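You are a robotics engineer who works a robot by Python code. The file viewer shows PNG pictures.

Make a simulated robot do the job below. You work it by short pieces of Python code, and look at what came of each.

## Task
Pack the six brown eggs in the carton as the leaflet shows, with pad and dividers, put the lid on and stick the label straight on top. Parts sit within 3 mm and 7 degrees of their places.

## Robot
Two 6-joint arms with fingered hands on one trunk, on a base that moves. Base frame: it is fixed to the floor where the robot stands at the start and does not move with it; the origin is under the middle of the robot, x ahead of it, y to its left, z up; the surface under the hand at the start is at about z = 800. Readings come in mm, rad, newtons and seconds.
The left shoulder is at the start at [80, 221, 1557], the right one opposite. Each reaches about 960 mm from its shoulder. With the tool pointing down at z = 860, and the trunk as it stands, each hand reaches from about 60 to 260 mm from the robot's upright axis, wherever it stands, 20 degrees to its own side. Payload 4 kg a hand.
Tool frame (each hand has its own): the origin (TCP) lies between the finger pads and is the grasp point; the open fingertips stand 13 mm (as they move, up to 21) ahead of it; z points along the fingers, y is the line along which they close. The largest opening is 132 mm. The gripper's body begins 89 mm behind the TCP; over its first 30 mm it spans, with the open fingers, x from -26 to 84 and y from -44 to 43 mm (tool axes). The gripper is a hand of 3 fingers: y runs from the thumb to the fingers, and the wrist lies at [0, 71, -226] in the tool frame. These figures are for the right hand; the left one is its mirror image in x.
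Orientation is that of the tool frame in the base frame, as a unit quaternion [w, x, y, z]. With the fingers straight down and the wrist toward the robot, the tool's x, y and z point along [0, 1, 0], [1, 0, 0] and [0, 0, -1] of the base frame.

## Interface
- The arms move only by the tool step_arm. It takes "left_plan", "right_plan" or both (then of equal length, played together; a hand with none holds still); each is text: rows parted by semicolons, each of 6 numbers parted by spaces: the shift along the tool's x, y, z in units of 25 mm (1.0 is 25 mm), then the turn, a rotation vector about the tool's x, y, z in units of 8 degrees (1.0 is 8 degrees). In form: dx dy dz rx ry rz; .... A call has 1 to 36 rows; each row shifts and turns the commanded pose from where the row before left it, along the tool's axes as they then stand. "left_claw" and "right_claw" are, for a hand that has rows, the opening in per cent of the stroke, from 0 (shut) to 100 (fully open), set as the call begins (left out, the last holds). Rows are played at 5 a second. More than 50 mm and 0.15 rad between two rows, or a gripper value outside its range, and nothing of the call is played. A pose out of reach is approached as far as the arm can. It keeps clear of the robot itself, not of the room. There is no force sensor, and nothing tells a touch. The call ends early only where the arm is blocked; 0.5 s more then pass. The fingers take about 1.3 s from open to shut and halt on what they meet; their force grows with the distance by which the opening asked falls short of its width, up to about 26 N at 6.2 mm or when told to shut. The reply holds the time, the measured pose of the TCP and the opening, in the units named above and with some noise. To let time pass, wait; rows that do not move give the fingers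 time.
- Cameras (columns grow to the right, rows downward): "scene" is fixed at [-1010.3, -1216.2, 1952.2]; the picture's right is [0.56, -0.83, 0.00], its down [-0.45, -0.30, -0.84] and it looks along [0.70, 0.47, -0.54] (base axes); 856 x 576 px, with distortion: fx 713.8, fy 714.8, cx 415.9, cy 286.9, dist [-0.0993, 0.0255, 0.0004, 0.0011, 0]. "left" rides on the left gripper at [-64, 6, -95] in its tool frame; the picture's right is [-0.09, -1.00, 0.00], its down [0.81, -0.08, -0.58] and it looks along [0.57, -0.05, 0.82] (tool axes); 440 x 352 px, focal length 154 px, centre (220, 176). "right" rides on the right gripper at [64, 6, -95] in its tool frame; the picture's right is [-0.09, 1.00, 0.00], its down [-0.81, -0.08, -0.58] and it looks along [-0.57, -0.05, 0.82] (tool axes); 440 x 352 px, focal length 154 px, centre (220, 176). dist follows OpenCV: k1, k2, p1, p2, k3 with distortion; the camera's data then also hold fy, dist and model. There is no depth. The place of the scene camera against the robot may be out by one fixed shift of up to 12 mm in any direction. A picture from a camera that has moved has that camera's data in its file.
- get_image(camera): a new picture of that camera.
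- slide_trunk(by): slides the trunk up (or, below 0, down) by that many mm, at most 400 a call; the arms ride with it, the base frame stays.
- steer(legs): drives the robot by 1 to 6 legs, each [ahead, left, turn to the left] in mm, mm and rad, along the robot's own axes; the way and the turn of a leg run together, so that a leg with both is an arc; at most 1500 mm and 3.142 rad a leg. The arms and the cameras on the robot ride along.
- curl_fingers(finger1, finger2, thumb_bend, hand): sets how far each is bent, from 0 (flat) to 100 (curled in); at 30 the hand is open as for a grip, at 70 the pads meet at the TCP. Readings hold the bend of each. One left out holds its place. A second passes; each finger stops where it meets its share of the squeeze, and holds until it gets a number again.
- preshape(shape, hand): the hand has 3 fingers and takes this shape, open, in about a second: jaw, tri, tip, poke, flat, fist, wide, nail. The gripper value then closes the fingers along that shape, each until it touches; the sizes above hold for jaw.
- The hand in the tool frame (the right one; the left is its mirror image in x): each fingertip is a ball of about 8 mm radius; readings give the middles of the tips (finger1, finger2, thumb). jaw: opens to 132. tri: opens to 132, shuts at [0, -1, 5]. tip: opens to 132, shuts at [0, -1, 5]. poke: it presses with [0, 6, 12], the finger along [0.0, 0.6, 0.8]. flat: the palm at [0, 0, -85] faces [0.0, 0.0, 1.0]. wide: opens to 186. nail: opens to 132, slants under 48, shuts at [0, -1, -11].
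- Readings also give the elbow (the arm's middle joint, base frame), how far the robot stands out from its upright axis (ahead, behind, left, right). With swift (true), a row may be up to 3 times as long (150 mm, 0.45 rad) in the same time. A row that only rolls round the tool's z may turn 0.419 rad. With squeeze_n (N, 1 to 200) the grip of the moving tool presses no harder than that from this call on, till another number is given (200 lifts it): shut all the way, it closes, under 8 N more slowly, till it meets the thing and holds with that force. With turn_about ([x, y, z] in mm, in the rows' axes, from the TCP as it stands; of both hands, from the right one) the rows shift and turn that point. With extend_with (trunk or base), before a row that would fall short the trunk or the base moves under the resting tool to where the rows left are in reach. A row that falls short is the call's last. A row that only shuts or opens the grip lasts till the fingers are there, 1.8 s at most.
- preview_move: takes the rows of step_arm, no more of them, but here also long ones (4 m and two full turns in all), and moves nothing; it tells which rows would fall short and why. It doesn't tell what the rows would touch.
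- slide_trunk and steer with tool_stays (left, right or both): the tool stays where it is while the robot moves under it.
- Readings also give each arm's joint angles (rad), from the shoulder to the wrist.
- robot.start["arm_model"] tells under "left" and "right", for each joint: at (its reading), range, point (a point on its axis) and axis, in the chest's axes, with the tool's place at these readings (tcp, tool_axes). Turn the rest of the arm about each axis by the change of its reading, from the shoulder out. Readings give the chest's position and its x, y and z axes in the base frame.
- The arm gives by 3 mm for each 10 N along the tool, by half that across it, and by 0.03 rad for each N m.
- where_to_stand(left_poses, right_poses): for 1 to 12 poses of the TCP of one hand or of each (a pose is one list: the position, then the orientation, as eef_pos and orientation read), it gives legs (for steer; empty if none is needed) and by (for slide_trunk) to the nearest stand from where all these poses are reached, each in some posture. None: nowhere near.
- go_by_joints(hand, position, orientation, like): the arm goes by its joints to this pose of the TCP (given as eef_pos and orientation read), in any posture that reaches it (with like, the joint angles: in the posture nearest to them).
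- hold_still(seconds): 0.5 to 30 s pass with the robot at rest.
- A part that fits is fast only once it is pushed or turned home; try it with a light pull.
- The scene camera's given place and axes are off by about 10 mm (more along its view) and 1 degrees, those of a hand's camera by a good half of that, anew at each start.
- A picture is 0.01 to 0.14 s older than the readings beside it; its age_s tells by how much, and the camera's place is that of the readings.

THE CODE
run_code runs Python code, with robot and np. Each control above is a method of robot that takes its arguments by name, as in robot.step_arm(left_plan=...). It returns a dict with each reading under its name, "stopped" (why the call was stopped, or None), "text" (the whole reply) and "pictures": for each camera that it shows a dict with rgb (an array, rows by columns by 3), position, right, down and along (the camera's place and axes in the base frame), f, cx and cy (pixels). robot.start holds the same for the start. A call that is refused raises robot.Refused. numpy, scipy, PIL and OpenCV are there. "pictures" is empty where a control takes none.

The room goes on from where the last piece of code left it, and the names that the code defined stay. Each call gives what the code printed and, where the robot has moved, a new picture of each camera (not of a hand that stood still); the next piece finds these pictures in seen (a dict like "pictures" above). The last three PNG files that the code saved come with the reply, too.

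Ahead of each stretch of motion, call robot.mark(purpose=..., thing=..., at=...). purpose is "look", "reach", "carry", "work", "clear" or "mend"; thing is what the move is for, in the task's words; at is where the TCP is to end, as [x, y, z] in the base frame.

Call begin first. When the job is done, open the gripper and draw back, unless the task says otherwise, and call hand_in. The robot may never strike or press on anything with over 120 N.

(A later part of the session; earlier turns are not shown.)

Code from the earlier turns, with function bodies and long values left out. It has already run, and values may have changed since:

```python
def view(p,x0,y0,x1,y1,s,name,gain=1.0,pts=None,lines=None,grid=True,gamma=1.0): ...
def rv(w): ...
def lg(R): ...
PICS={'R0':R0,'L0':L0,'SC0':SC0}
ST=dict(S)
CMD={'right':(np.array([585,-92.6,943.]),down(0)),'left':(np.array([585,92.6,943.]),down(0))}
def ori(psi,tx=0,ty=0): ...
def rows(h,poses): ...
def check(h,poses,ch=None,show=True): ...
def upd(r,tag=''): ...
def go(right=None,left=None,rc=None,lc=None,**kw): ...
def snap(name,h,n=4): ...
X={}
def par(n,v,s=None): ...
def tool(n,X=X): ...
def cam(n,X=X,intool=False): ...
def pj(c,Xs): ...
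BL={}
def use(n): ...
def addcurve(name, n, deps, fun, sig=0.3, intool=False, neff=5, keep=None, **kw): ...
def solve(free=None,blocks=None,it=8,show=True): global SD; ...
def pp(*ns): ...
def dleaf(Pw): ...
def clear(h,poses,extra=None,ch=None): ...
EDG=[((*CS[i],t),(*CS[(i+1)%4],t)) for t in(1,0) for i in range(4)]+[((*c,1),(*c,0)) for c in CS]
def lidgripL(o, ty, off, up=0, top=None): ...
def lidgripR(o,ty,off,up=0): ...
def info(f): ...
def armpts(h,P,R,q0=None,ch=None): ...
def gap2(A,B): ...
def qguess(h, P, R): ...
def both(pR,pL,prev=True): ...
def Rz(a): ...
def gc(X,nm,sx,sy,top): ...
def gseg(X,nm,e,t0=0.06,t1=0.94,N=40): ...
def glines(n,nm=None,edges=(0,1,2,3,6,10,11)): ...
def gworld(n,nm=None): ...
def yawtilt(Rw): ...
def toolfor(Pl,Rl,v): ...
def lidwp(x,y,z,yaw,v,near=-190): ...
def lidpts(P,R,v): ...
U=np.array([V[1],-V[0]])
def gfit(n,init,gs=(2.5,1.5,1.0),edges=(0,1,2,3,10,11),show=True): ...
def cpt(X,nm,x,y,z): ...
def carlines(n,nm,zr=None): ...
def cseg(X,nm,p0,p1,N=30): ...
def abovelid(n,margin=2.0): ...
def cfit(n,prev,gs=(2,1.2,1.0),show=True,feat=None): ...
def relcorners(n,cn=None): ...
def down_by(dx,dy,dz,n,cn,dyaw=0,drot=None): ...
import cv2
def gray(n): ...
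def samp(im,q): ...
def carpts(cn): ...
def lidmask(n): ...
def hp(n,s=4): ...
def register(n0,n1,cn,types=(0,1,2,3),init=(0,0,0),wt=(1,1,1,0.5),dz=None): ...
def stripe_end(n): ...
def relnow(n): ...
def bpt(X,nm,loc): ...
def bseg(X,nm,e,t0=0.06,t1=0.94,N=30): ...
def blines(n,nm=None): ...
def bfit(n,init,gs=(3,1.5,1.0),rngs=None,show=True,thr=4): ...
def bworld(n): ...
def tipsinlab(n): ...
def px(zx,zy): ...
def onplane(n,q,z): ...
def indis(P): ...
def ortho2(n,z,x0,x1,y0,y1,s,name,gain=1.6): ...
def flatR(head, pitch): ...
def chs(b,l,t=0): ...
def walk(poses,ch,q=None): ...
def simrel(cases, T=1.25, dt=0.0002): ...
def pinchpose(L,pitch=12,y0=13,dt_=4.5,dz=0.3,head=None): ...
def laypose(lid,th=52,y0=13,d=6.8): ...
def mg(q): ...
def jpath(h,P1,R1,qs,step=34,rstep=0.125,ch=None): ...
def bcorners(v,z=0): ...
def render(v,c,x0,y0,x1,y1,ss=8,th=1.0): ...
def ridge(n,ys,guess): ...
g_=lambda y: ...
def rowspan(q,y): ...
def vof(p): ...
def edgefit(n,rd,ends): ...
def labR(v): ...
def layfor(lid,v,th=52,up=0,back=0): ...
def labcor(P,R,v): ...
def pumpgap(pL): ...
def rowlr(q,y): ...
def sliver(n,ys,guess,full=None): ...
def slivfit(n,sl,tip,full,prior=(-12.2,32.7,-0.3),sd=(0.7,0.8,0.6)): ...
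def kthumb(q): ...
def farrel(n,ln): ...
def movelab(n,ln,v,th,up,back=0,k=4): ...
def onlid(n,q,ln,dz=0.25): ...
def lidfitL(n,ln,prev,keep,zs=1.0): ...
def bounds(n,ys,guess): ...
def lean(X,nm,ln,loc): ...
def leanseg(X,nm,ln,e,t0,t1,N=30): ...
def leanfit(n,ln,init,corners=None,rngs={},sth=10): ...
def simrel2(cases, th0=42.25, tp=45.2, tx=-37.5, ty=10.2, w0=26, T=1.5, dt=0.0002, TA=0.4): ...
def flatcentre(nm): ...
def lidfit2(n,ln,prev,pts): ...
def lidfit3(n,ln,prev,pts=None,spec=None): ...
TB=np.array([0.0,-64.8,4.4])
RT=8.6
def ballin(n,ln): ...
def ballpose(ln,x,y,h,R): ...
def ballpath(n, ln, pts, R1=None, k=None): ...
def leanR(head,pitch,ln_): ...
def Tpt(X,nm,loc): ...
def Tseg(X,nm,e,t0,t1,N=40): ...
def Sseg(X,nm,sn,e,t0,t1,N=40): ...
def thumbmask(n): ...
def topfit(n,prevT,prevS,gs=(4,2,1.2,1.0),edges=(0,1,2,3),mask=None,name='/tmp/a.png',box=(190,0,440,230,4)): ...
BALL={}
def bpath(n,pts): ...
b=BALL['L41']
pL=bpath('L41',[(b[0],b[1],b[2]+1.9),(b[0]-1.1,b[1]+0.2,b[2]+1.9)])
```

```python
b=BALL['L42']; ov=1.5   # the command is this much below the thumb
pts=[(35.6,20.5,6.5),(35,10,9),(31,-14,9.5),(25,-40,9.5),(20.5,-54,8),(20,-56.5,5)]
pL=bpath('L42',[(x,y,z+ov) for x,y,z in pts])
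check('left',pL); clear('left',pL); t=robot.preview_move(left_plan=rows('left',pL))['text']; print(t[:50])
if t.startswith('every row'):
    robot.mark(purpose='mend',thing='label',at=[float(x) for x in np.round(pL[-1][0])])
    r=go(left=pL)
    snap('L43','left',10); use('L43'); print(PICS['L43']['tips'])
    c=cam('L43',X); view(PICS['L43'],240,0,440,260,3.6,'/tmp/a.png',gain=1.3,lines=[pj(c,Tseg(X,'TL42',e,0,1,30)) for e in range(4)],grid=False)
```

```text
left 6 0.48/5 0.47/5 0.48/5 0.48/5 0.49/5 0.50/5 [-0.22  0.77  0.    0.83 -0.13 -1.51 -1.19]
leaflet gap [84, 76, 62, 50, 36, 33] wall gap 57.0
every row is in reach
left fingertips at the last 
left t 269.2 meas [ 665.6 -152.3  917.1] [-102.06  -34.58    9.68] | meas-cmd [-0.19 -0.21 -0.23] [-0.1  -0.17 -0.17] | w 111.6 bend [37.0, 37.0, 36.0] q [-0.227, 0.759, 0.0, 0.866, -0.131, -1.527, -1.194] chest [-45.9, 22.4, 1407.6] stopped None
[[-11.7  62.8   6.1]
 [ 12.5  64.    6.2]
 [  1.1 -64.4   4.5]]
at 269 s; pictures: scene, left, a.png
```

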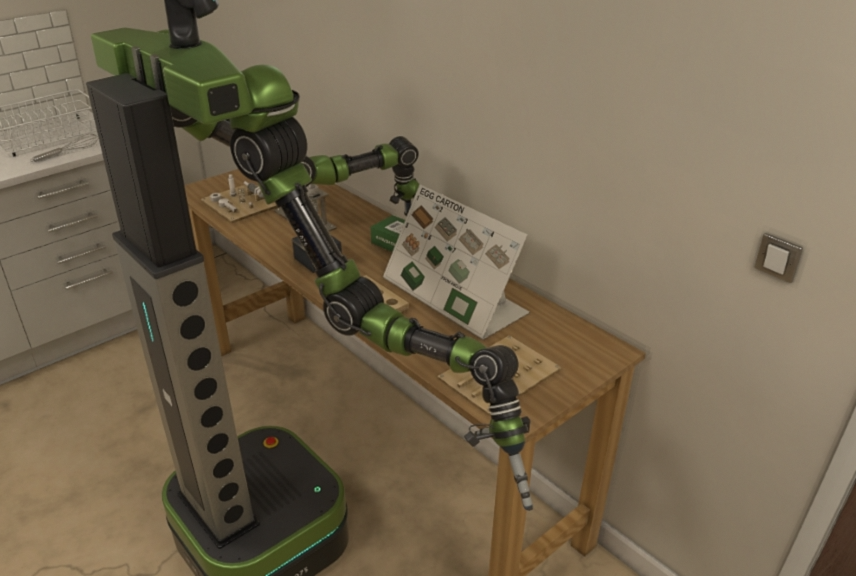

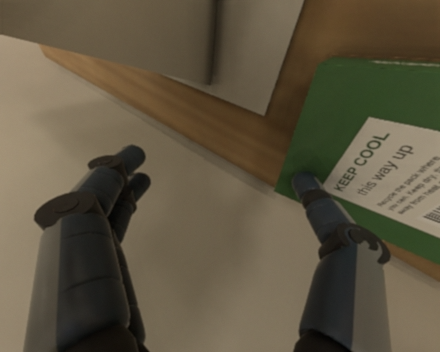

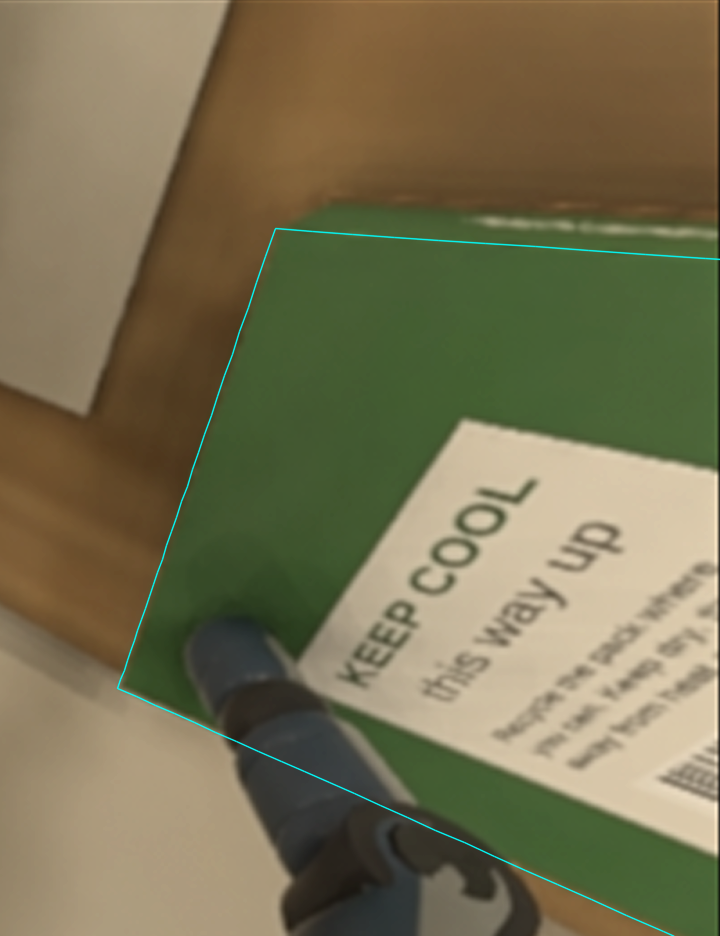

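```python
par('labs',[30.34,40.42],(0.03,0.03))
def Tseg(X,nm,e,t0,t1,N=40):
    d=X['lidd']; a=np.array([EDG[e][0][0]*d[0],EDG[e][0][1]*d[1],(EDG[e][0][2]-1)*d[2]]); b=np.array([EDG[e][1][0]*d[0],EDG[e][1][1]*d[1],(EDG[e][1][2]-1)*d[2]]); return Tpt(X,nm,a+(b-a)*np.linspace(t0,t1,N)[:,None])
topfit('L43',X['TL42'],X['SL42'],gs=(2.5,1.5,1.2,1.0),edges=(0,1,7,8),box=(240,0,440,260,3.6))
```

```text
rms 0.44 {}
TL43 [665.68 -44.68 863.19  -6.99  -0.3   -0.21] +- [0.17 0.11 0.2  0.14 0.16 0.14]
SL43 [-0.28 -2.7  -1.19] +- [0.17 0.14 0.19]
labs [30.35 40.42] +- [0.03 0.03]
thumb bottom [ 18.9  -56.45   4.95]
at 269 s; pictures: a.png
```

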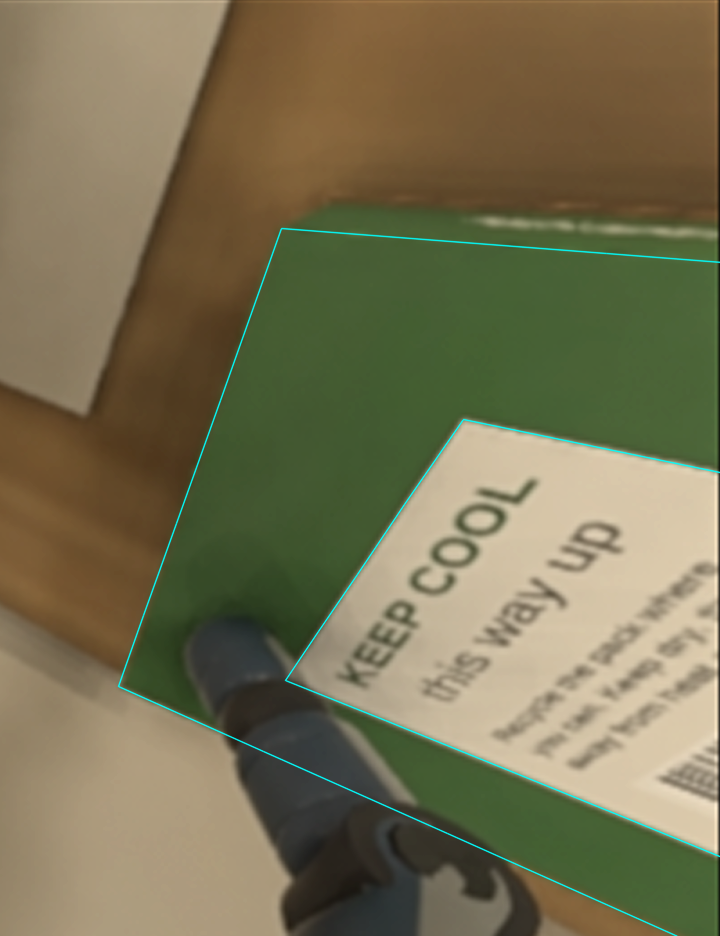

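```python
b=BALL['L43']
pL=bpath('L43',[(b[0]-0.8,b[1]+1,b[2]-1.5),(b[0]-1.3,b[1]+2,b[2]-2.6),(b[0]-1.3,b[1]+4.5,b[2]-2.6),(b[0]-1.3,b[1]+7,b[2]-2.6),(b[0]-1.3,b[1]+9.2,b[2]-2.6)])
r=go(left=pL)
snap('L44','left',10); print(PICS['L44']['tips']); topfit('L44',X['TL43'],X['SL43']+[0,0.8,0.4],gs=(3.5,2,1.2,1.0),edges=(0,1,7,8),box=(240,0,440,260,3.6))
```

```text
left t 270.7 meas [ 665.5 -142.9  915.6] [-101.87  -34.49    9.49] | meas-cmd [-0.12 -0.1   0.87] [ 0.01 -0.03 -0.09] | w 111.3 bend [37.0, 37.0, 37.0] q [-0.215, 0.74, 0.0, 0.895, -0.133, -1.536, -1.208] chest [-47.4, 21.6, 1407.9] stopped None
[[-11.7  62.8   6.1]
 [ 12.5  64.    6.2]
 [ -0.6 -62.3   5. ]]
rms 0.47 {}
TL44 [665.83 -44.17 863.68  -7.02  -0.37  -0.45] +- [0.17 0.13 0.19 0.13 0.16 0.15]
SL44 [-0.22 -2.61 -1.25] +- [0.17 0.15 0.19]
labs [30.35 40.42] +- [0.03 0.03]
thumb bottom [ 16.7  -47.35   2.95]
at 271 s; pictures: scene, left, a.png
```

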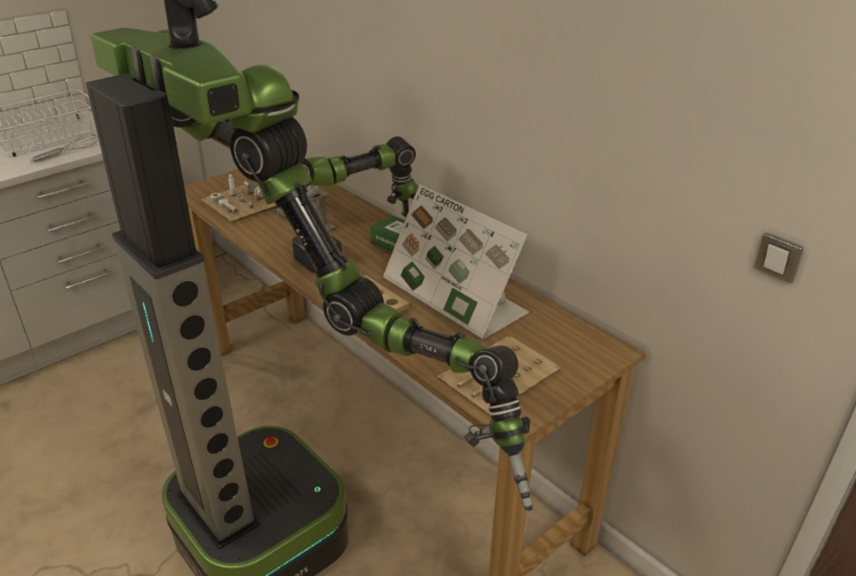

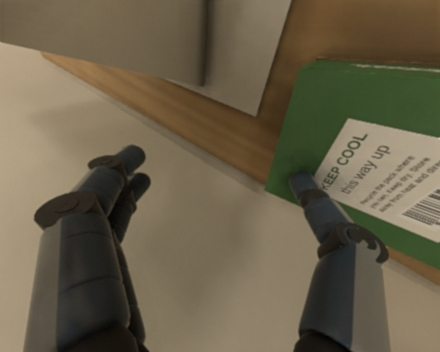

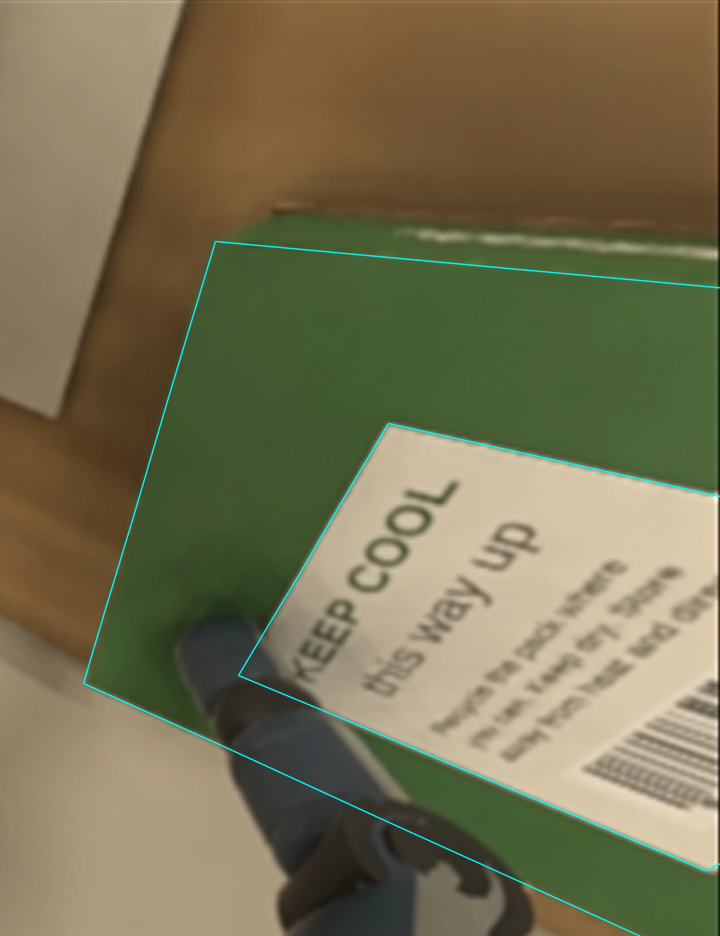

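```python
b=BALL['L44']
pL=bpath('L44',[(b[0],b[1]+2,b[2]+0.2),(b[0],b[1]+4.0,b[2]+0.3)])
r=go(left=pL)
snap('L45','left',10); print(PICS['L45']['tips']); topfit('L45',X['TL44'],X['SL44']+[0,0.8,0.3],gs=(3.5,2,1.2,1.0),edges=(0,1,7,8),box=(240,0,440,260,3.6))
```

```text
left t 271.5 meas [ 665.8 -138.4  916.5] [-101.87  -34.49    9.49] | meas-cmd [-0.31  0.43  1.47] [ 0.01 -0.03 -0.09] | w 111.1 bend [37.0, 37.0, 37.0] q [-0.208, 0.733, 0.0, 0.908, -0.133, -1.543, -1.215] chest [-47.4, 21.6, 1407.8] stopped None
[[-11.7  62.8   6.1]
 [ 12.5  64.    6.2]
 [  0.2 -64.1   3.7]]
rms 7.6 {'TL45_L7@L45': 51.0}
TL45 [665.93 -43.96 863.18  -6.98  -0.43  -0.36] +- [0.18 0.13 0.19 0.13 0.16 0.15]
SL45 [-0.79  0.05 -0.58] +- [0.18 0.16 0.19]
labs [30.36 40.42] +- [0.03 0.03]
thumb bottom [ 16.65 -43.36   3.84]
at 272 s; pictures: scene, left, a.png
```

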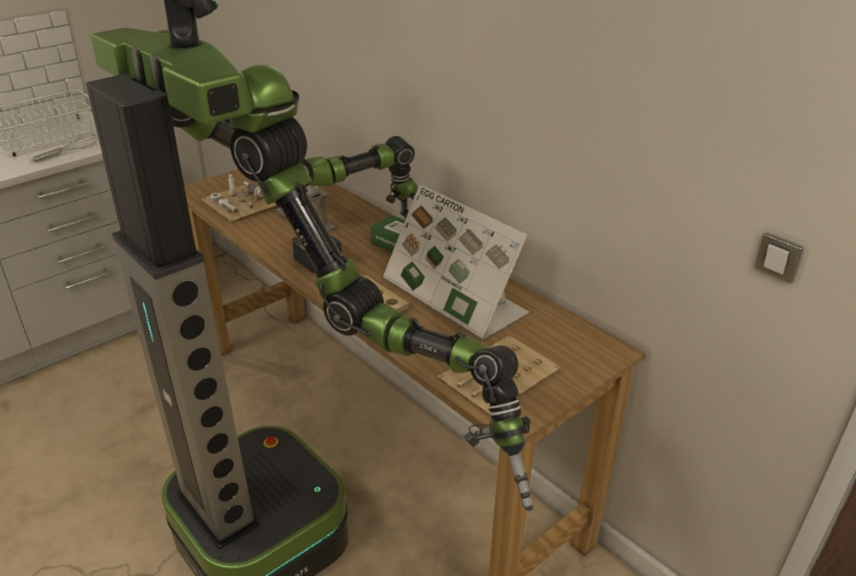

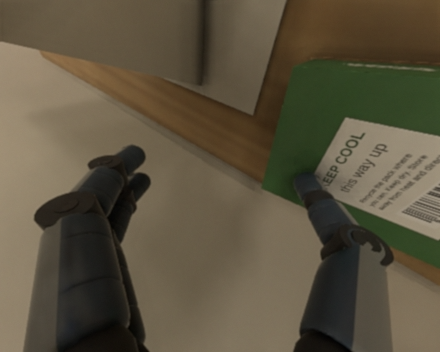

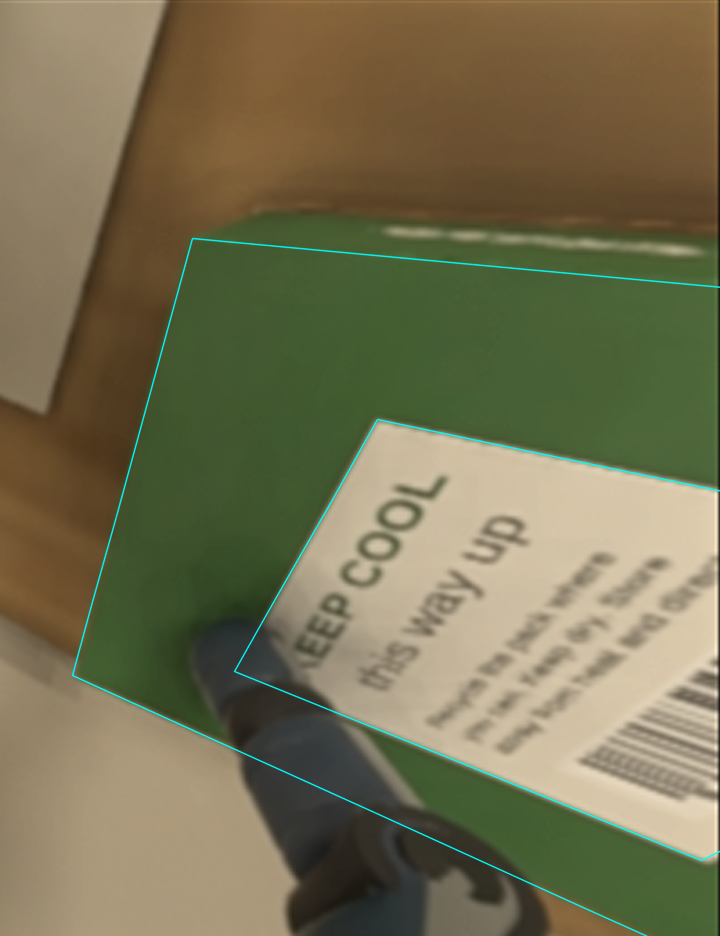

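```python
lidP=np.array([665.4,-44.2,864.2,-6.5])
Rp_=leanR(-96.5,86,5)
P0,R0=CMD['left']; Ph=lidP[:3]+np.array([-3.5,0,44])
w_=lg(Rp_@R0.T); pL=[(P0+np.array([0,-0.8,4.0]),R0),(P0+np.array([0,1,11.0]),rv(w_*0.04)@R0)]
for t,z in ((0.2,14),(0.45,14),(0.7,10),(0.9,4),(1,0)):
    pL.append((P0+(Ph-P0)*t+np.array([0,0,z]),rv(w_*t)@R0))
check('left',pL); clear('left',pL); print('thumb bottom',[round((P+R@TB)[2]-RT-864.2-3,1) for P,R in pL])
q=np.array(ST['left_joint angles']); g2=[]
for P,R in pL+[(lidP[:3]+[0,0,8],Rp_),(lidP[:3]+[-3,-28,8],Rp_)]:
    A,q,m,J,e=armpts('left',P,R,q); Fg=np.array([list(P+R@np.array(t[:3]))+[t[3]] for t in [(12,64,5,9),(-12,64,5,9),(12,62,-50,14),(-12,62,-50,14)]]); A=np.vstack([A,Fg]); g2.append((int((dleaf(A[:,:3])-A[:,3]).min()),round(q[3],2)))
print(g2); t=robot.preview_move(left_plan=rows('left',pL))['text']; print(t[:60])
```

```text
left 7 0.48/5 0.45/5 0.39/5 0.33/5 0.29/5 0.27/5 0.27/5 [-0.25  0.78  0.    0.8  -0.6  -1.74 -1.21]
leaflet gap [45, 44, 44, 49, 58, 48, 41] wall gap 66.0
thumb bottom [np.float64(2.9), np.float64(11.0), np.float64(17.0), np.float64(22.5), np.float64(24.5), np.float64(23.6), np.float64(22.2)]
[(44, np.float64(0.87)), (41, np.float64(0.89)), (40, np.float64(0.91)), (44, np.float64(0.91)), (54, np.float64(0.88)), (48, np.float64(0.83)), (41, np.float64(0.8)), (19, np.float64(0.6)), (-2, np.float64(0.4))]
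every row is in reach
left fingertips at the last pose, as n
at 272 s; pictures: scene
```

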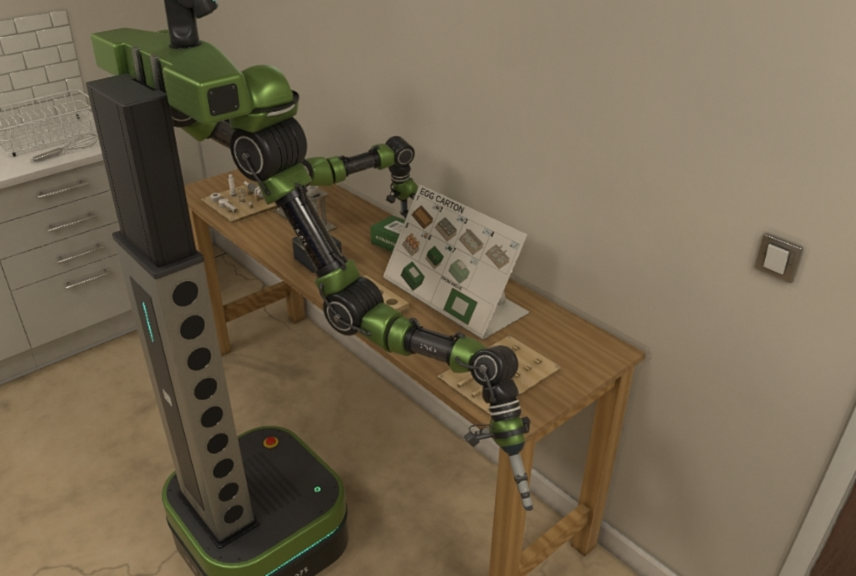

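```python
Rp_=ori(-176,0,3); Ph=lidP[:3]+np.array([0,2,42])
w_=lg(Rp_@R0.T); print(np.degrees(np.linalg.norm(w_)))
pL=[(P0+np.array([0,-0.8,4.0]),R0),(P0+np.array([0,2,11.0]),rv(w_*0.03)@R0)]
for t in np.linspace(0.03,1,13)[1:]:
    s=1-(1-t)**1.5; pL.append((P0+(Ph-P0)*s+np.array([0,0,13*(1-t**2)]),rv(w_*t)@R0))
check('left',pL); clear('left',pL); print('lowest tip',[int(min((P+R@t_)[2] for t_ in (TB,np.array([12,64,6]),np.array([-12,64,6])))-RT-864.2-3) for P,R in pL])
q=np.array(ST['left_joint angles']); g2=[]
for P,R in pL+[(lidP[:3]+[0,0,8],Rp_),(lidP[:3]+[-3,-26,8],Rp_)]:
    A,q,m,J,e=armpts('left',P,R,q); Fg=np.array([list(P+R@np.array(t[:3]))+[t[3]] for t in [(12,64,5,9),(-12,64,5,9),(12,62,-50,14),(-12,62,-50,14),(0,-65,4,9),(0,-60,-50,14)]]); A=np.vstack([A,Fg]); g2.append((int((dleaf(A[:,:3])-A[:,3]).min()),int((778-A[:,:2]@U-A[:,3]).min()),float(round(m,2))))
print(g2); t=robot.preview_move(left_plan=rows('left',pL))['text']; print(t[:60])
if t.startswith('every row') and min(g[0] for g in g2)>25:
    robot.mark(purpose='reach',thing='label',at=[float(x) for x in np.round(Ph)])
    r=go(left=pL)
    snap('L46','left',10); print(PICS['L46']['tips'])
    topfit('L46',lidP,[0,0,-1],gs=(3.5,2,1.2,1.0),box=(110,20,350,240,4.2))
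```

```text
82.78367817759458
left 14 0.48/5 0.46/5 0.48/5 0.50/5 0.53/5 0.56/5 0.59/5 0.63/5 0.67/5 0.71/5 0.75/5 0.66/6 0.56/6 0.45/6 [-0.2   0.54  0.    1.2  -0.32 -1.13 -2.55]
leaflet gap [45, 43, 40, 39, 40, 43, 46, 51, 57, 63, 70, 76, 81, 78] wall gap 48.0
lowest tip [2, 10, 13, 15, 16, 18, 19, 21, 22, 23, 24, 25, 25, 23]
[(44, 71, 0.48), (39, 70, 0.46), (36, 70, 0.48), (36, 69, 0.5), (39, 68, 0.53), (42, 67, 0.56), (46, 67, 0.59), (51, 65, 0.63), (56, 62, 0.67), (62, 59, 0.71), (67, 57, 0.75), (73, 55, 0.66), (78, 53, 0.56), (77, 52, 0.45), (65, 51, 0.49), (41, 48, 0.55)]
every row is in reach
left fingertips at the last pose, as n
left t 275.2 meas [665.5 -43.6 905.7] [-176.03   -0.02    2.84] | meas-cmd [ 0.1 -1.4 -0.5] [ 0.16  0.03 -0.03] | w 112.3 bend [37.0, 37.0, 36.0] q [-0.204, 0.534, 0.0, 1.232, -0.328, -1.141, -2.548] chest [-47.0, 21.8, 1407.8] stopped None
[[-11.7  62.8   6.1]
 [ 12.5  64.    6.2]
 [  0.2 -64.1   3.7]]
rms 0.19 {}
TL46 [664.9  -44.03 863.19  -6.69   0.12  -0.  ] +- [0.11 0.07 0.15 0.09 0.14 0.2 ]
SL46 [-0.93  0.34 -0.13] +- [0.13 0.12 0.18]
labs [30.35 40.43] +- [0.03 0.03]
thumb bottom [64.05 12.33 29.9 ]
at 275 s; pictures: scene, left, a.png
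```

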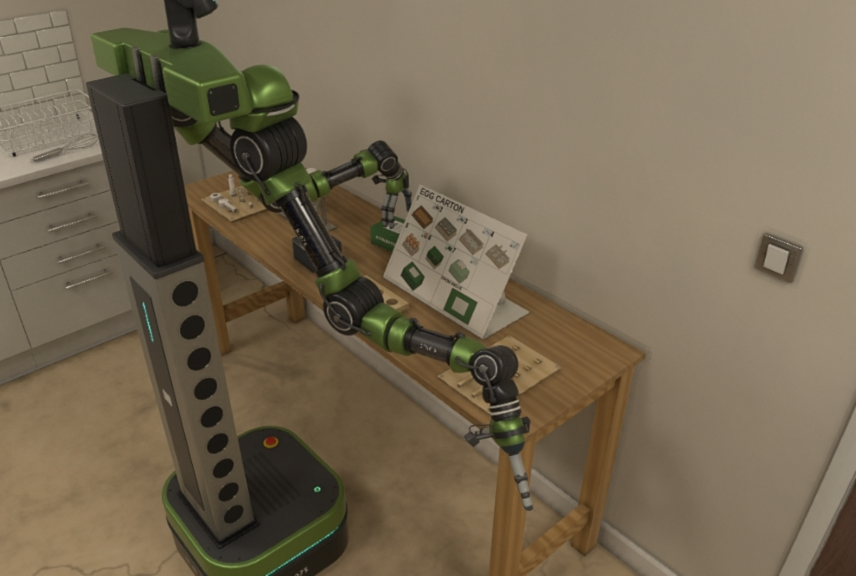

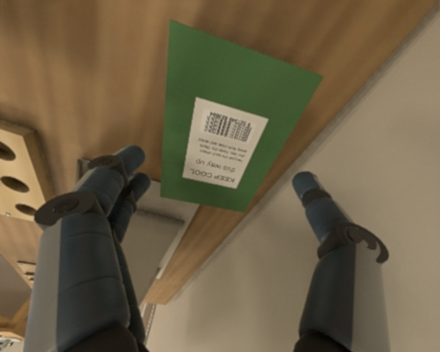

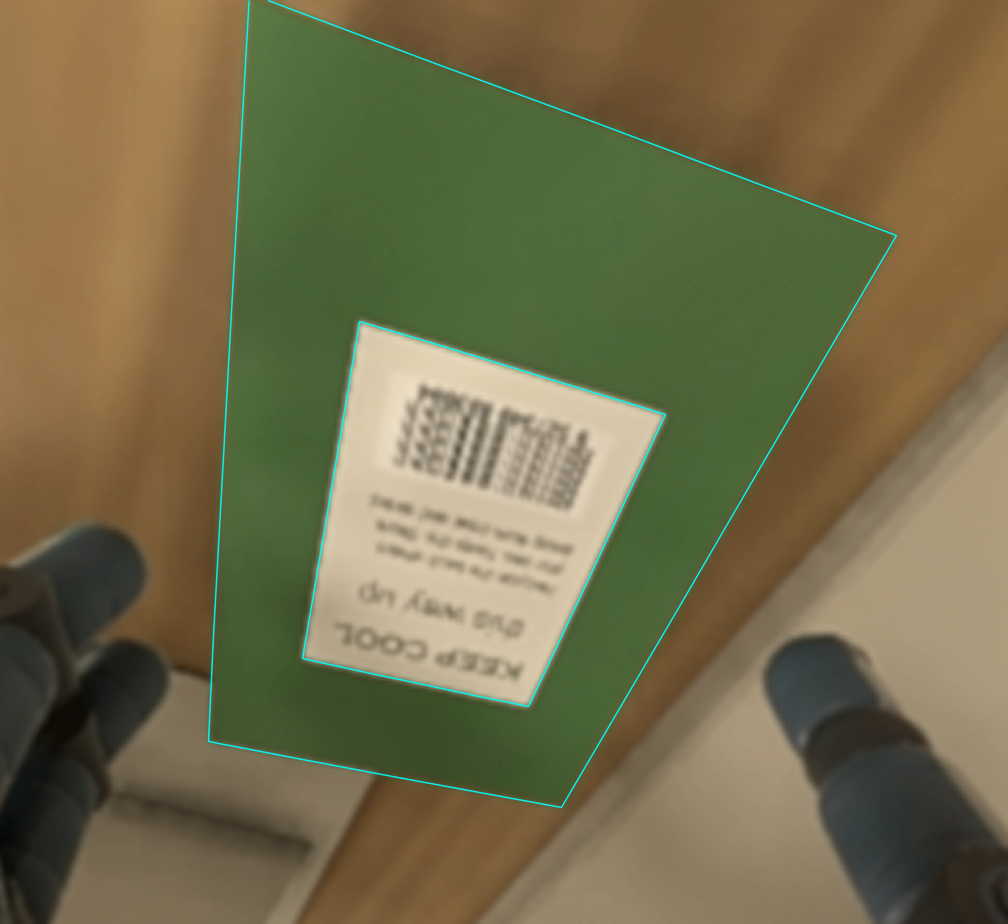

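```python
P0,R0=CMD['left']; Pm,_=tool('L46',X); T=X['TL46']; cen=T[:3]+Rz(T[3])@np.r_[X['SL46'][:2],0]
dxy=(cen-Pm)[:2]+np.array([0,0.7]); print(dxy,Pm[2]-T[2])
h0=Pm[2]-T[2]
hs=[39,35,31,27,24,20,16.5,13.5,11,9,9,9,9]
pL=[(P0+np.r_[dxy*min(1,(i+1)/4)+np.array([0.08*max(0,16-h),0]),h-h0],R0) for i,h in enumerate(hs)]
robot.mark(purpose='work',thing='label',at=[float(x) for x in np.round(pL[-1][0])])
r=go(left=pL,lc=0)
snap('L47','left',8); use('L47'); print(PICS['L47']['tips'])
view(PICS['L47'],60,0,400,300,2.8,'/tmp/a.png',gain=1.4,grid=False)
```

```text
[-1.27  0.7 ] 42.906661336023944
left t 278.4 meas [666.2 -42.  878.9] [-176.03    0.07    2.76] | meas-cmd [ 1.51 -0.5   6.61] [ 0.24 -0.05 -0.03] | w 53.8 bend [47.0, 60.0, 54.0] q [-0.201, 0.536, 0.0, 1.148, -0.34, -1.065, -2.524] chest [-48.3, 22.7, 1407.9] stopped None
[[-11.9  46.2   4.7]
 [ 12.3  24.8   4.8]
 [ -0.6 -37.1   3.9]]
at 278 s; pictures: scene, left, a.png
```

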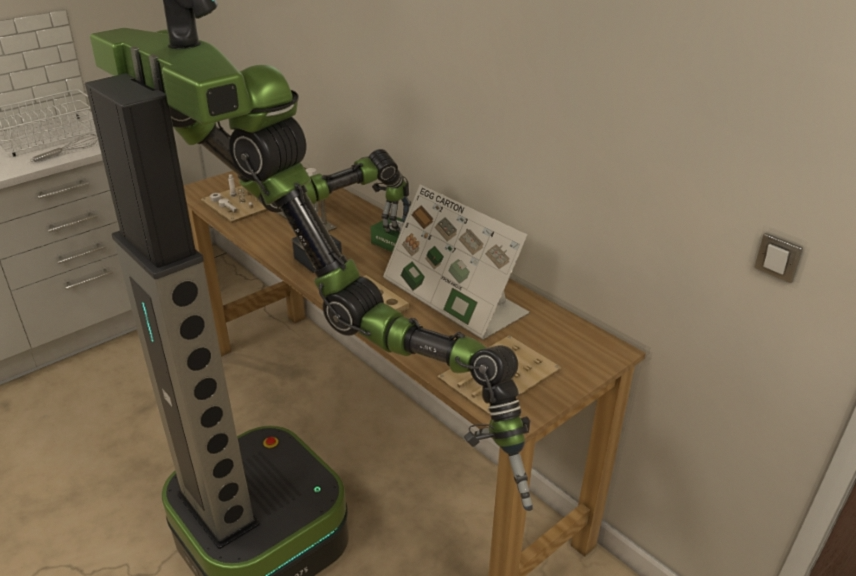

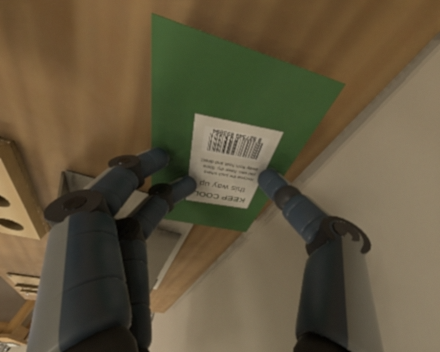

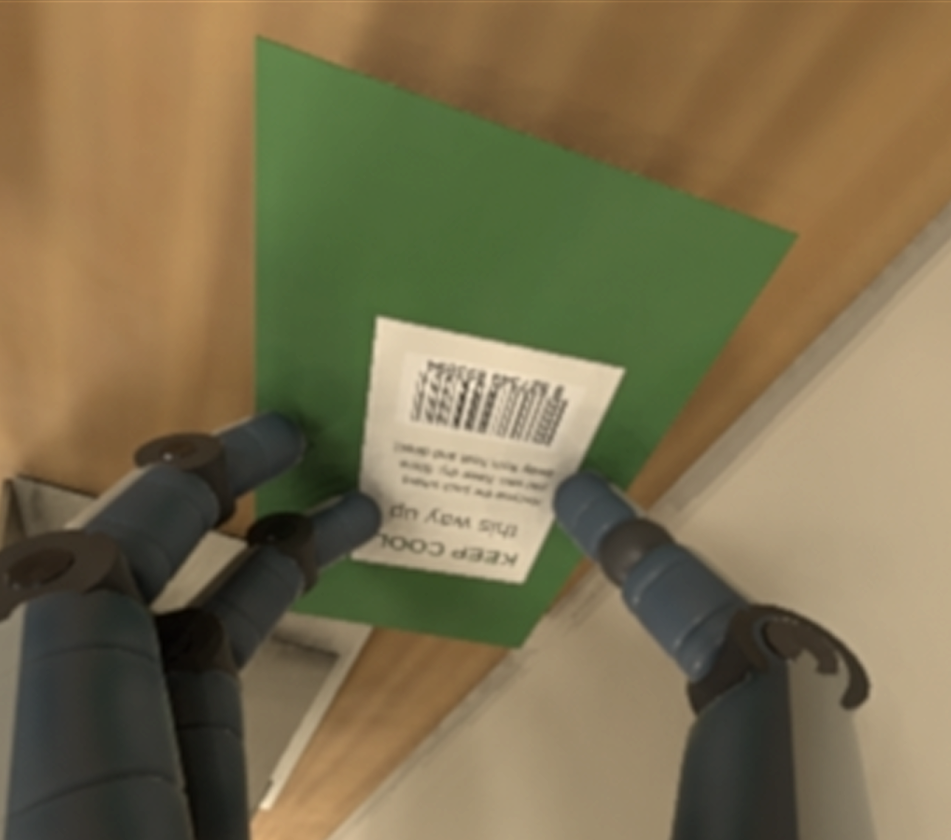

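```python
def maskpoly(polys):
    m=np.zeros((352,440),np.uint8)
    for p in polys: cv2.fillPoly(m,[np.array(p,np.int32)],1)
    return lambda q: 3<q[0]<436 and 3<q[1]<348 and m[int(round(q[1])),int(round(q[0]))]==0
k47=maskpoly([[(30,190),(105,150),(160,143),(172,152),(170,172),(192,171),(200,180),(196,195),(178,208),(165,240),(150,352),(20,352)],[(254,175),(262,165),(276,166),(300,190),(375,225),(380,352),(290,352),(300,245),(262,198)]])
topfit('L47',X['TL46'],X['SL46']+[0,0,-2],gs=(5,3,1.5,1.0),mask=k47,box=(130,0,360,245,4))
P,R=tool('L47',X); v=X['TL47']; print('tips in lid frame',((PICS['L47']['tips']@R.T+P-v[:3])@Rz(v[3])).round(1))
print(r['text'][:600])
```

```text
rms 0.23 {}
TL47 [664.69 -44.12 863.62  -6.5    0.11  -0.  ] +- [0.12 0.06 0.11 0.08 0.09 0.19]
SL47 [5.97 0.85 3.64] +- [0.14 0.1  0.17]
labs [30.34 40.43] +- [0.03 0.03]
thumb bottom [64.75 13.75  2.36]
tips in lid frame [[-46.6   5.3  10. ]
 [-21.1 -14.6  11. ]
 [ 37.4   9.3  11.4]]
time_s: 278.4
left_eef_pos: [666.2, -42.0, 878.9]
left_orientation: [0.016, 0.731, -0.682, 0.018]
left_gripper_width: 53.8
left_shape: jaw
left_bend: [47.0, 60.0, 54.0]
left_fingertips: [[-11.9, 46.2, 4.7], [12.3, 24.8, 4.8], [-0.6, -37.1, 3.9]]
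left_joint angles: [-0.201, 0.536, 0.0, 1.148, -0.34, -1.065, -2.524]
left_elbow: [285.1, 118.2, 1102.7]
right_eef_pos: [-72.6, -816.4, 854.9]
right_orientation: [-0.001, 0.302, 0.953, 0.001]
right_gripper_width: 185.4
right_shape: wide
right_bend: [2.0, 3.0, 7.0]
right_fingertips: [[11.9, 102.7, -13.4], [-11.3, 100.9, -11.7], [-0.1, -102.8, -14.3]]
ri
at 278 s; pictures: a.png
```

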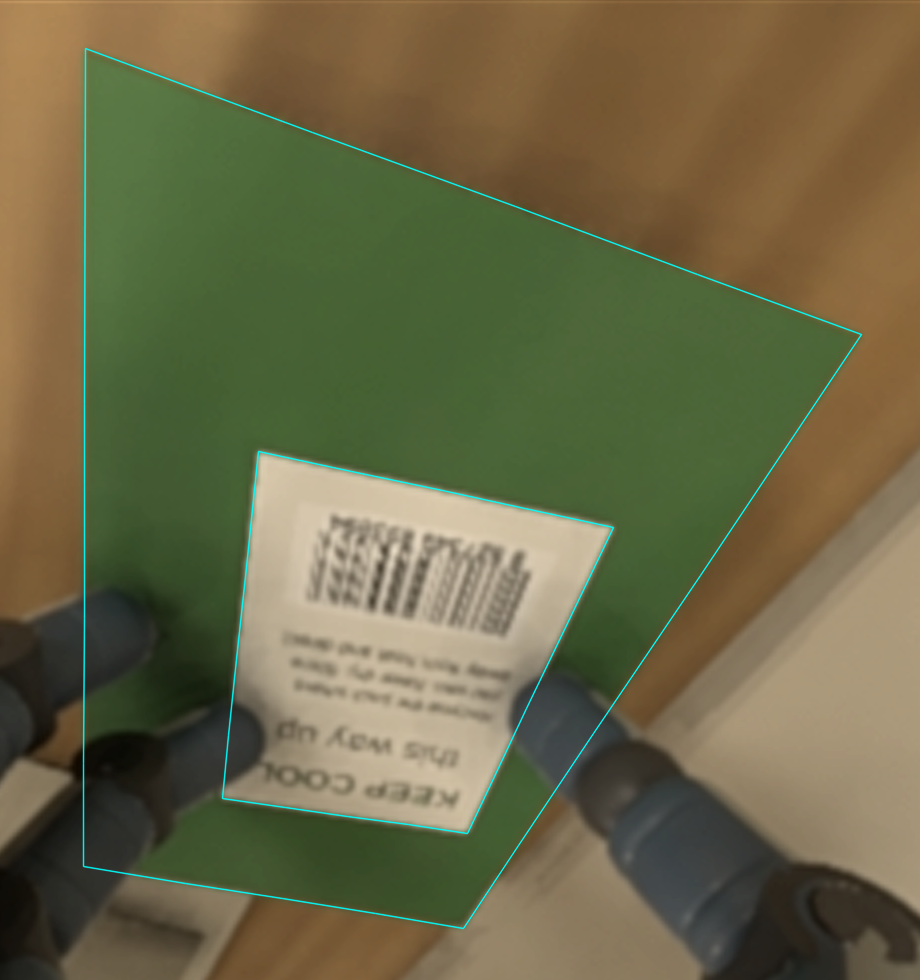

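```python
robot.mark(purpose='mend',thing='label',at=[666,-42,888])
r=robot.curl_fingers(finger1=47,finger2=60,thumb_bend=54,hand='left'); upd(r); print(r['left_bend'],r['left_fingertips'])
P0,R0=CMD['left']
r=go(left=[(P0+np.array([-0.3,0,6.0]),R0),(P0+np.array([-0.6,0,12.0]),R0),(P0+np.array([-0.6,0,14.0]),R0)])
snap('L48','left',8); print(PICS['L48']['tips'])
topfit('L48',X['TL47'],X['SL47'],gs=(5,3,1.5,1.0),mask=k47,box=(130,0,360,245,4))
P,R=tool('L48',X); v=X['TL48']; print('tips in lid frame',((PICS['L48']['tips']@R.T+P-v[:3])@Rz(v[3])).round(1))
```

```text
[47.0, 60.0, 54.0] [[-12.3, 45.7, 6.4], [12.3, 24.8, 4.8], [-0.4, -34.8, 4.2]]
left t 280.8 meas [663.5 -42.6 887. ] [-175.86    0.13    3.  ] | meas-cmd [-0.59 -1.1   0.71] [ 0.   -0.13  0.14] | w 67.5 bend [47.0, 60.0, 54.0] q [-0.202, 0.524, 0.0, 1.192, -0.335, -1.093, -2.529] chest [-47.0, 22.1, 1406.6] stopped None
[[-12.3  45.7   6.4]
 [ 12.3  24.8   4.8]
 [  0.4 -35.4   4. ]]
rms 0.25 {}
TL48 [664.84 -43.98 863.91  -6.54   0.1   -0.03] +- [0.12 0.06 0.12 0.08 0.1  0.2 ]
SL48 [5.97 0.87 3.67] +- [0.14 0.11 0.18]
labs [30.34 40.43] +- [0.03 0.03]
thumb bottom [62.22 13.52  9.85]
tips in lid frame [[-48.6   5.1  15.6]
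 [-23.6 -15.1  18.5]
 [ 33.4   7.7  18.9]]
at 281 s; pictures: scene, left, a.png
```

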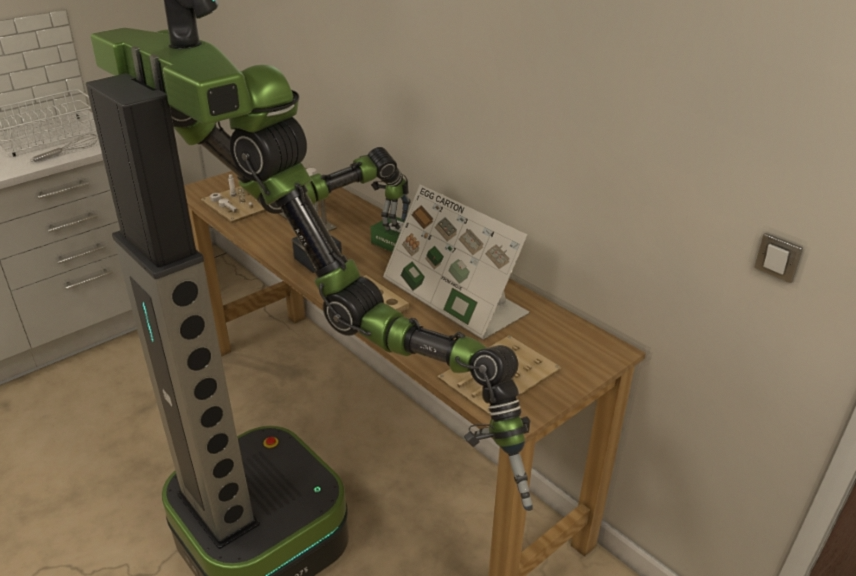

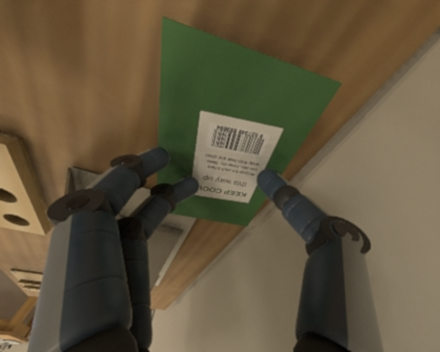

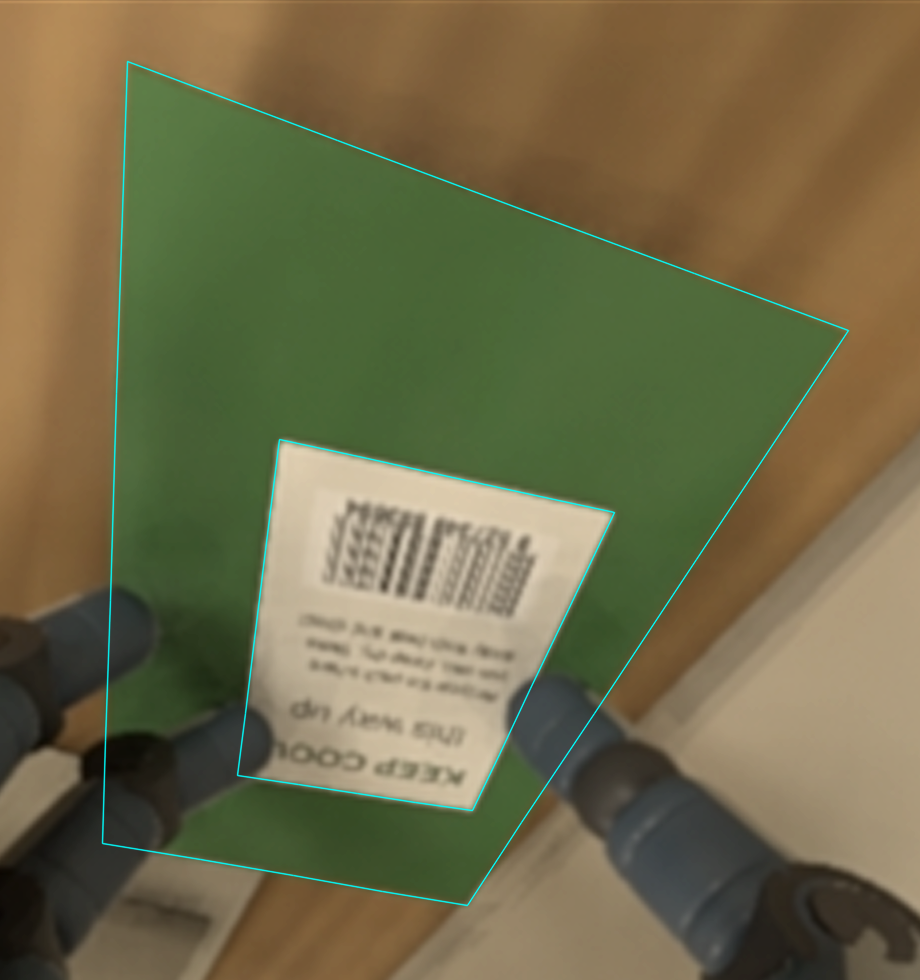

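```python
TB=np.array([0.0,-74.5,4.2])
P,R=tool('L48',X); v=X['TL48']; b=(P+R@TB-v[:3])@Rz(v[3]); b[2]-=RT; BALL['L48']=b; print(b)
tgt=np.array([45.0,-18,6.0])
pL=bpath('L48',[b+(tgt-b)*np.array([t,t,t**3]) for t in (0.15,0.45,0.75,0.95,1,1)])
check('left',pL); clear('left',pL)
robot.mark(purpose='mend',thing='label',at=[float(x) for x in np.round(pL[-1][0])])
r=go(left=pL,lc=100,squeeze_n=200)
snap('L49','left',8); print(PICS['L49']['tips'])
kopenL=maskpoly([[(25,195),(70,150),(118,138),(135,150),(142,180),(135,200),(150,352),(20,352)],[(300,180),(310,168),(330,168),(345,205),(385,230),(385,352),(290,352),(308,240)]])
topfit('L49',X['TL48'],X['SL48'],gs=(4,2.5,1.5,1.0),mask=kopenL,box=(160,0,420,245,3.8))
```

```text
[71.75 15.28 10.11]
left 6 0.48/6 0.50/6 0.52/6 0.54/6 0.54/6 0.54/6 [-0.27  0.5   0.    1.22 -0.37 -1.12 -2.46]
leaflet gap [69, 62, 52, 46, 45, 45] wall gap 52.0
left t 282.2 meas [632.2 -71.5 882.5] [-175.94    0.06    2.92] | meas-cmd [-1.53  0.02  0.32] [ 0.08 -0.05  0.06] | w 130.5 bend [30.0, 30.0, 31.0] q [-0.276, 0.485, 0.0, 1.237, -0.38, -1.124, -2.456] chest [-47.0, 22.0, 1406.6] stopped None
[[-11.8  73.9   5.2]
 [ 11.4  74.    5.3]
 [ -0.7 -74.7   4.4]]
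rms 0.54 {'TL49_L1@L49': 2.9}
TL49 [663.77 -43.63 864.66  -6.56   0.21  -0.09] +- [0.09 0.13 0.12 0.11 0.13 0.15]
SL49 [6.14 0.91 3.67] +- [0.1  0.13 0.15]
labs [30.34 40.42] +- [0.03 0.03]
thumb bottom [ 45.51 -17.74   4.51]
at 282 s; pictures: scene, left, a.png
```

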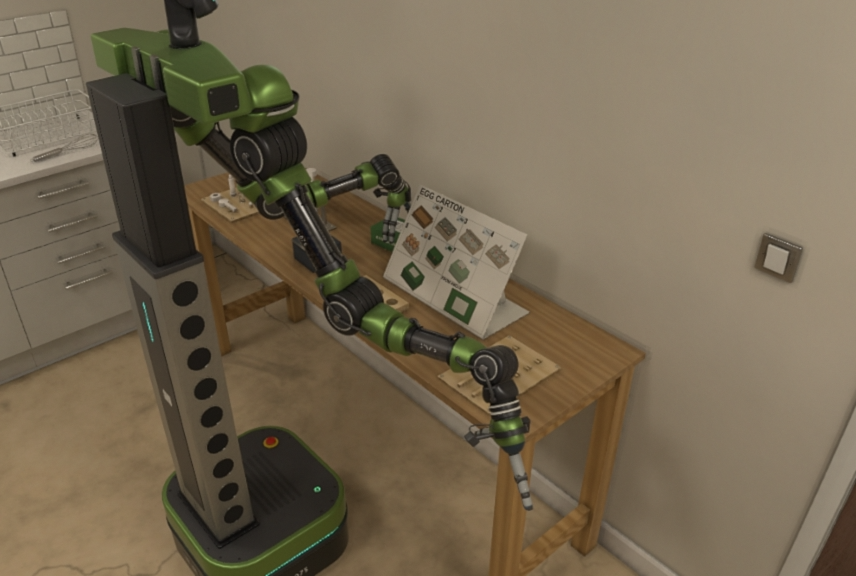

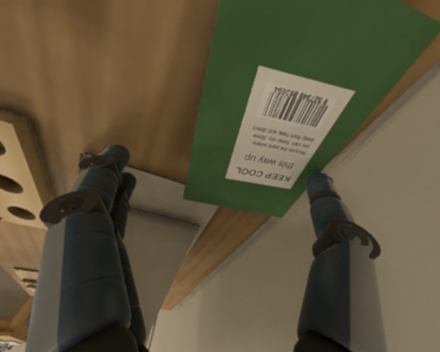

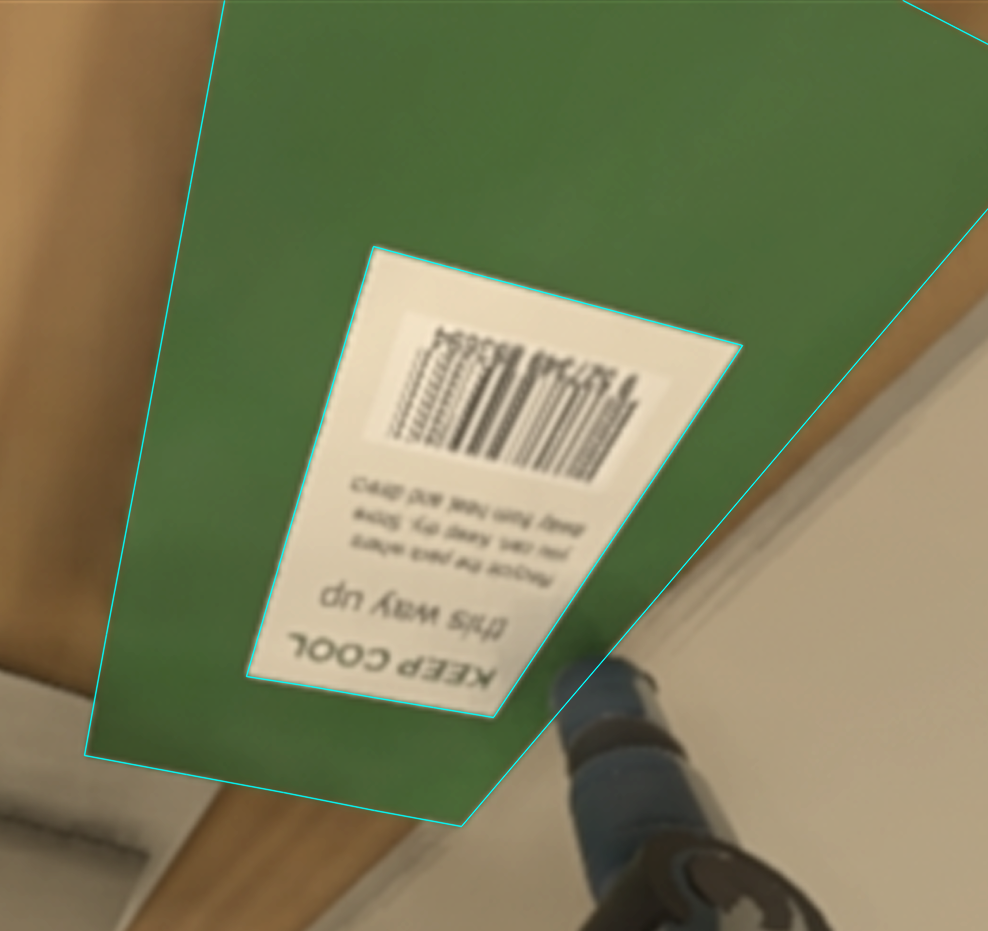

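```python
b=BALL['L49']
pL=bpath('L49',[(b[0]-1,b[1],2.8),(b[0]-2,b[1],1.5),(b[0]-4.3,b[1],1.5),(b[0]-6.5,b[1],1.5),(b[0]-8.5,b[1],1.5)])
r=go(left=pL)
snap('L50','left',8); print(PICS['L50']['tips'])
topfit('L50',X['TL49'],X['SL49']+[-1,0,-0.5],gs=(4,2.5,1.5,1.0),mask=kopenL,box=(160,0,420,245,3.8))
```

```text
left t 283.6 meas [625.8 -71.2 878. ] [-175.94    0.06    2.92] | meas-cmd [ 0.52 -0.65 -1.17] [ 0.08 -0.05  0.06] | w 130.5 bend [30.0, 30.0, 31.0] q [-0.281, 0.461, 0.0, 1.271, -0.38, -1.134, -2.454] chest [-47.1, 22.0, 1406.6] stopped None
[[-11.8  73.9   5.2]
 [ 11.4  74.    5.3]
 [ -0.7 -74.7   4.4]]
rms 0.33 {}
TL50 [663.84 -44.06 864.37  -6.34   0.45  -0.34] +- [0.09 0.12 0.12 0.12 0.14 0.14]
SL50 [6.73 1.25 3.53] +- [0.11 0.12 0.16]
labs [30.31 40.42] +- [0.03 0.03]
thumb bottom [ 37.48 -17.38   1.75]
at 284 s; pictures: scene, left, a.png
```

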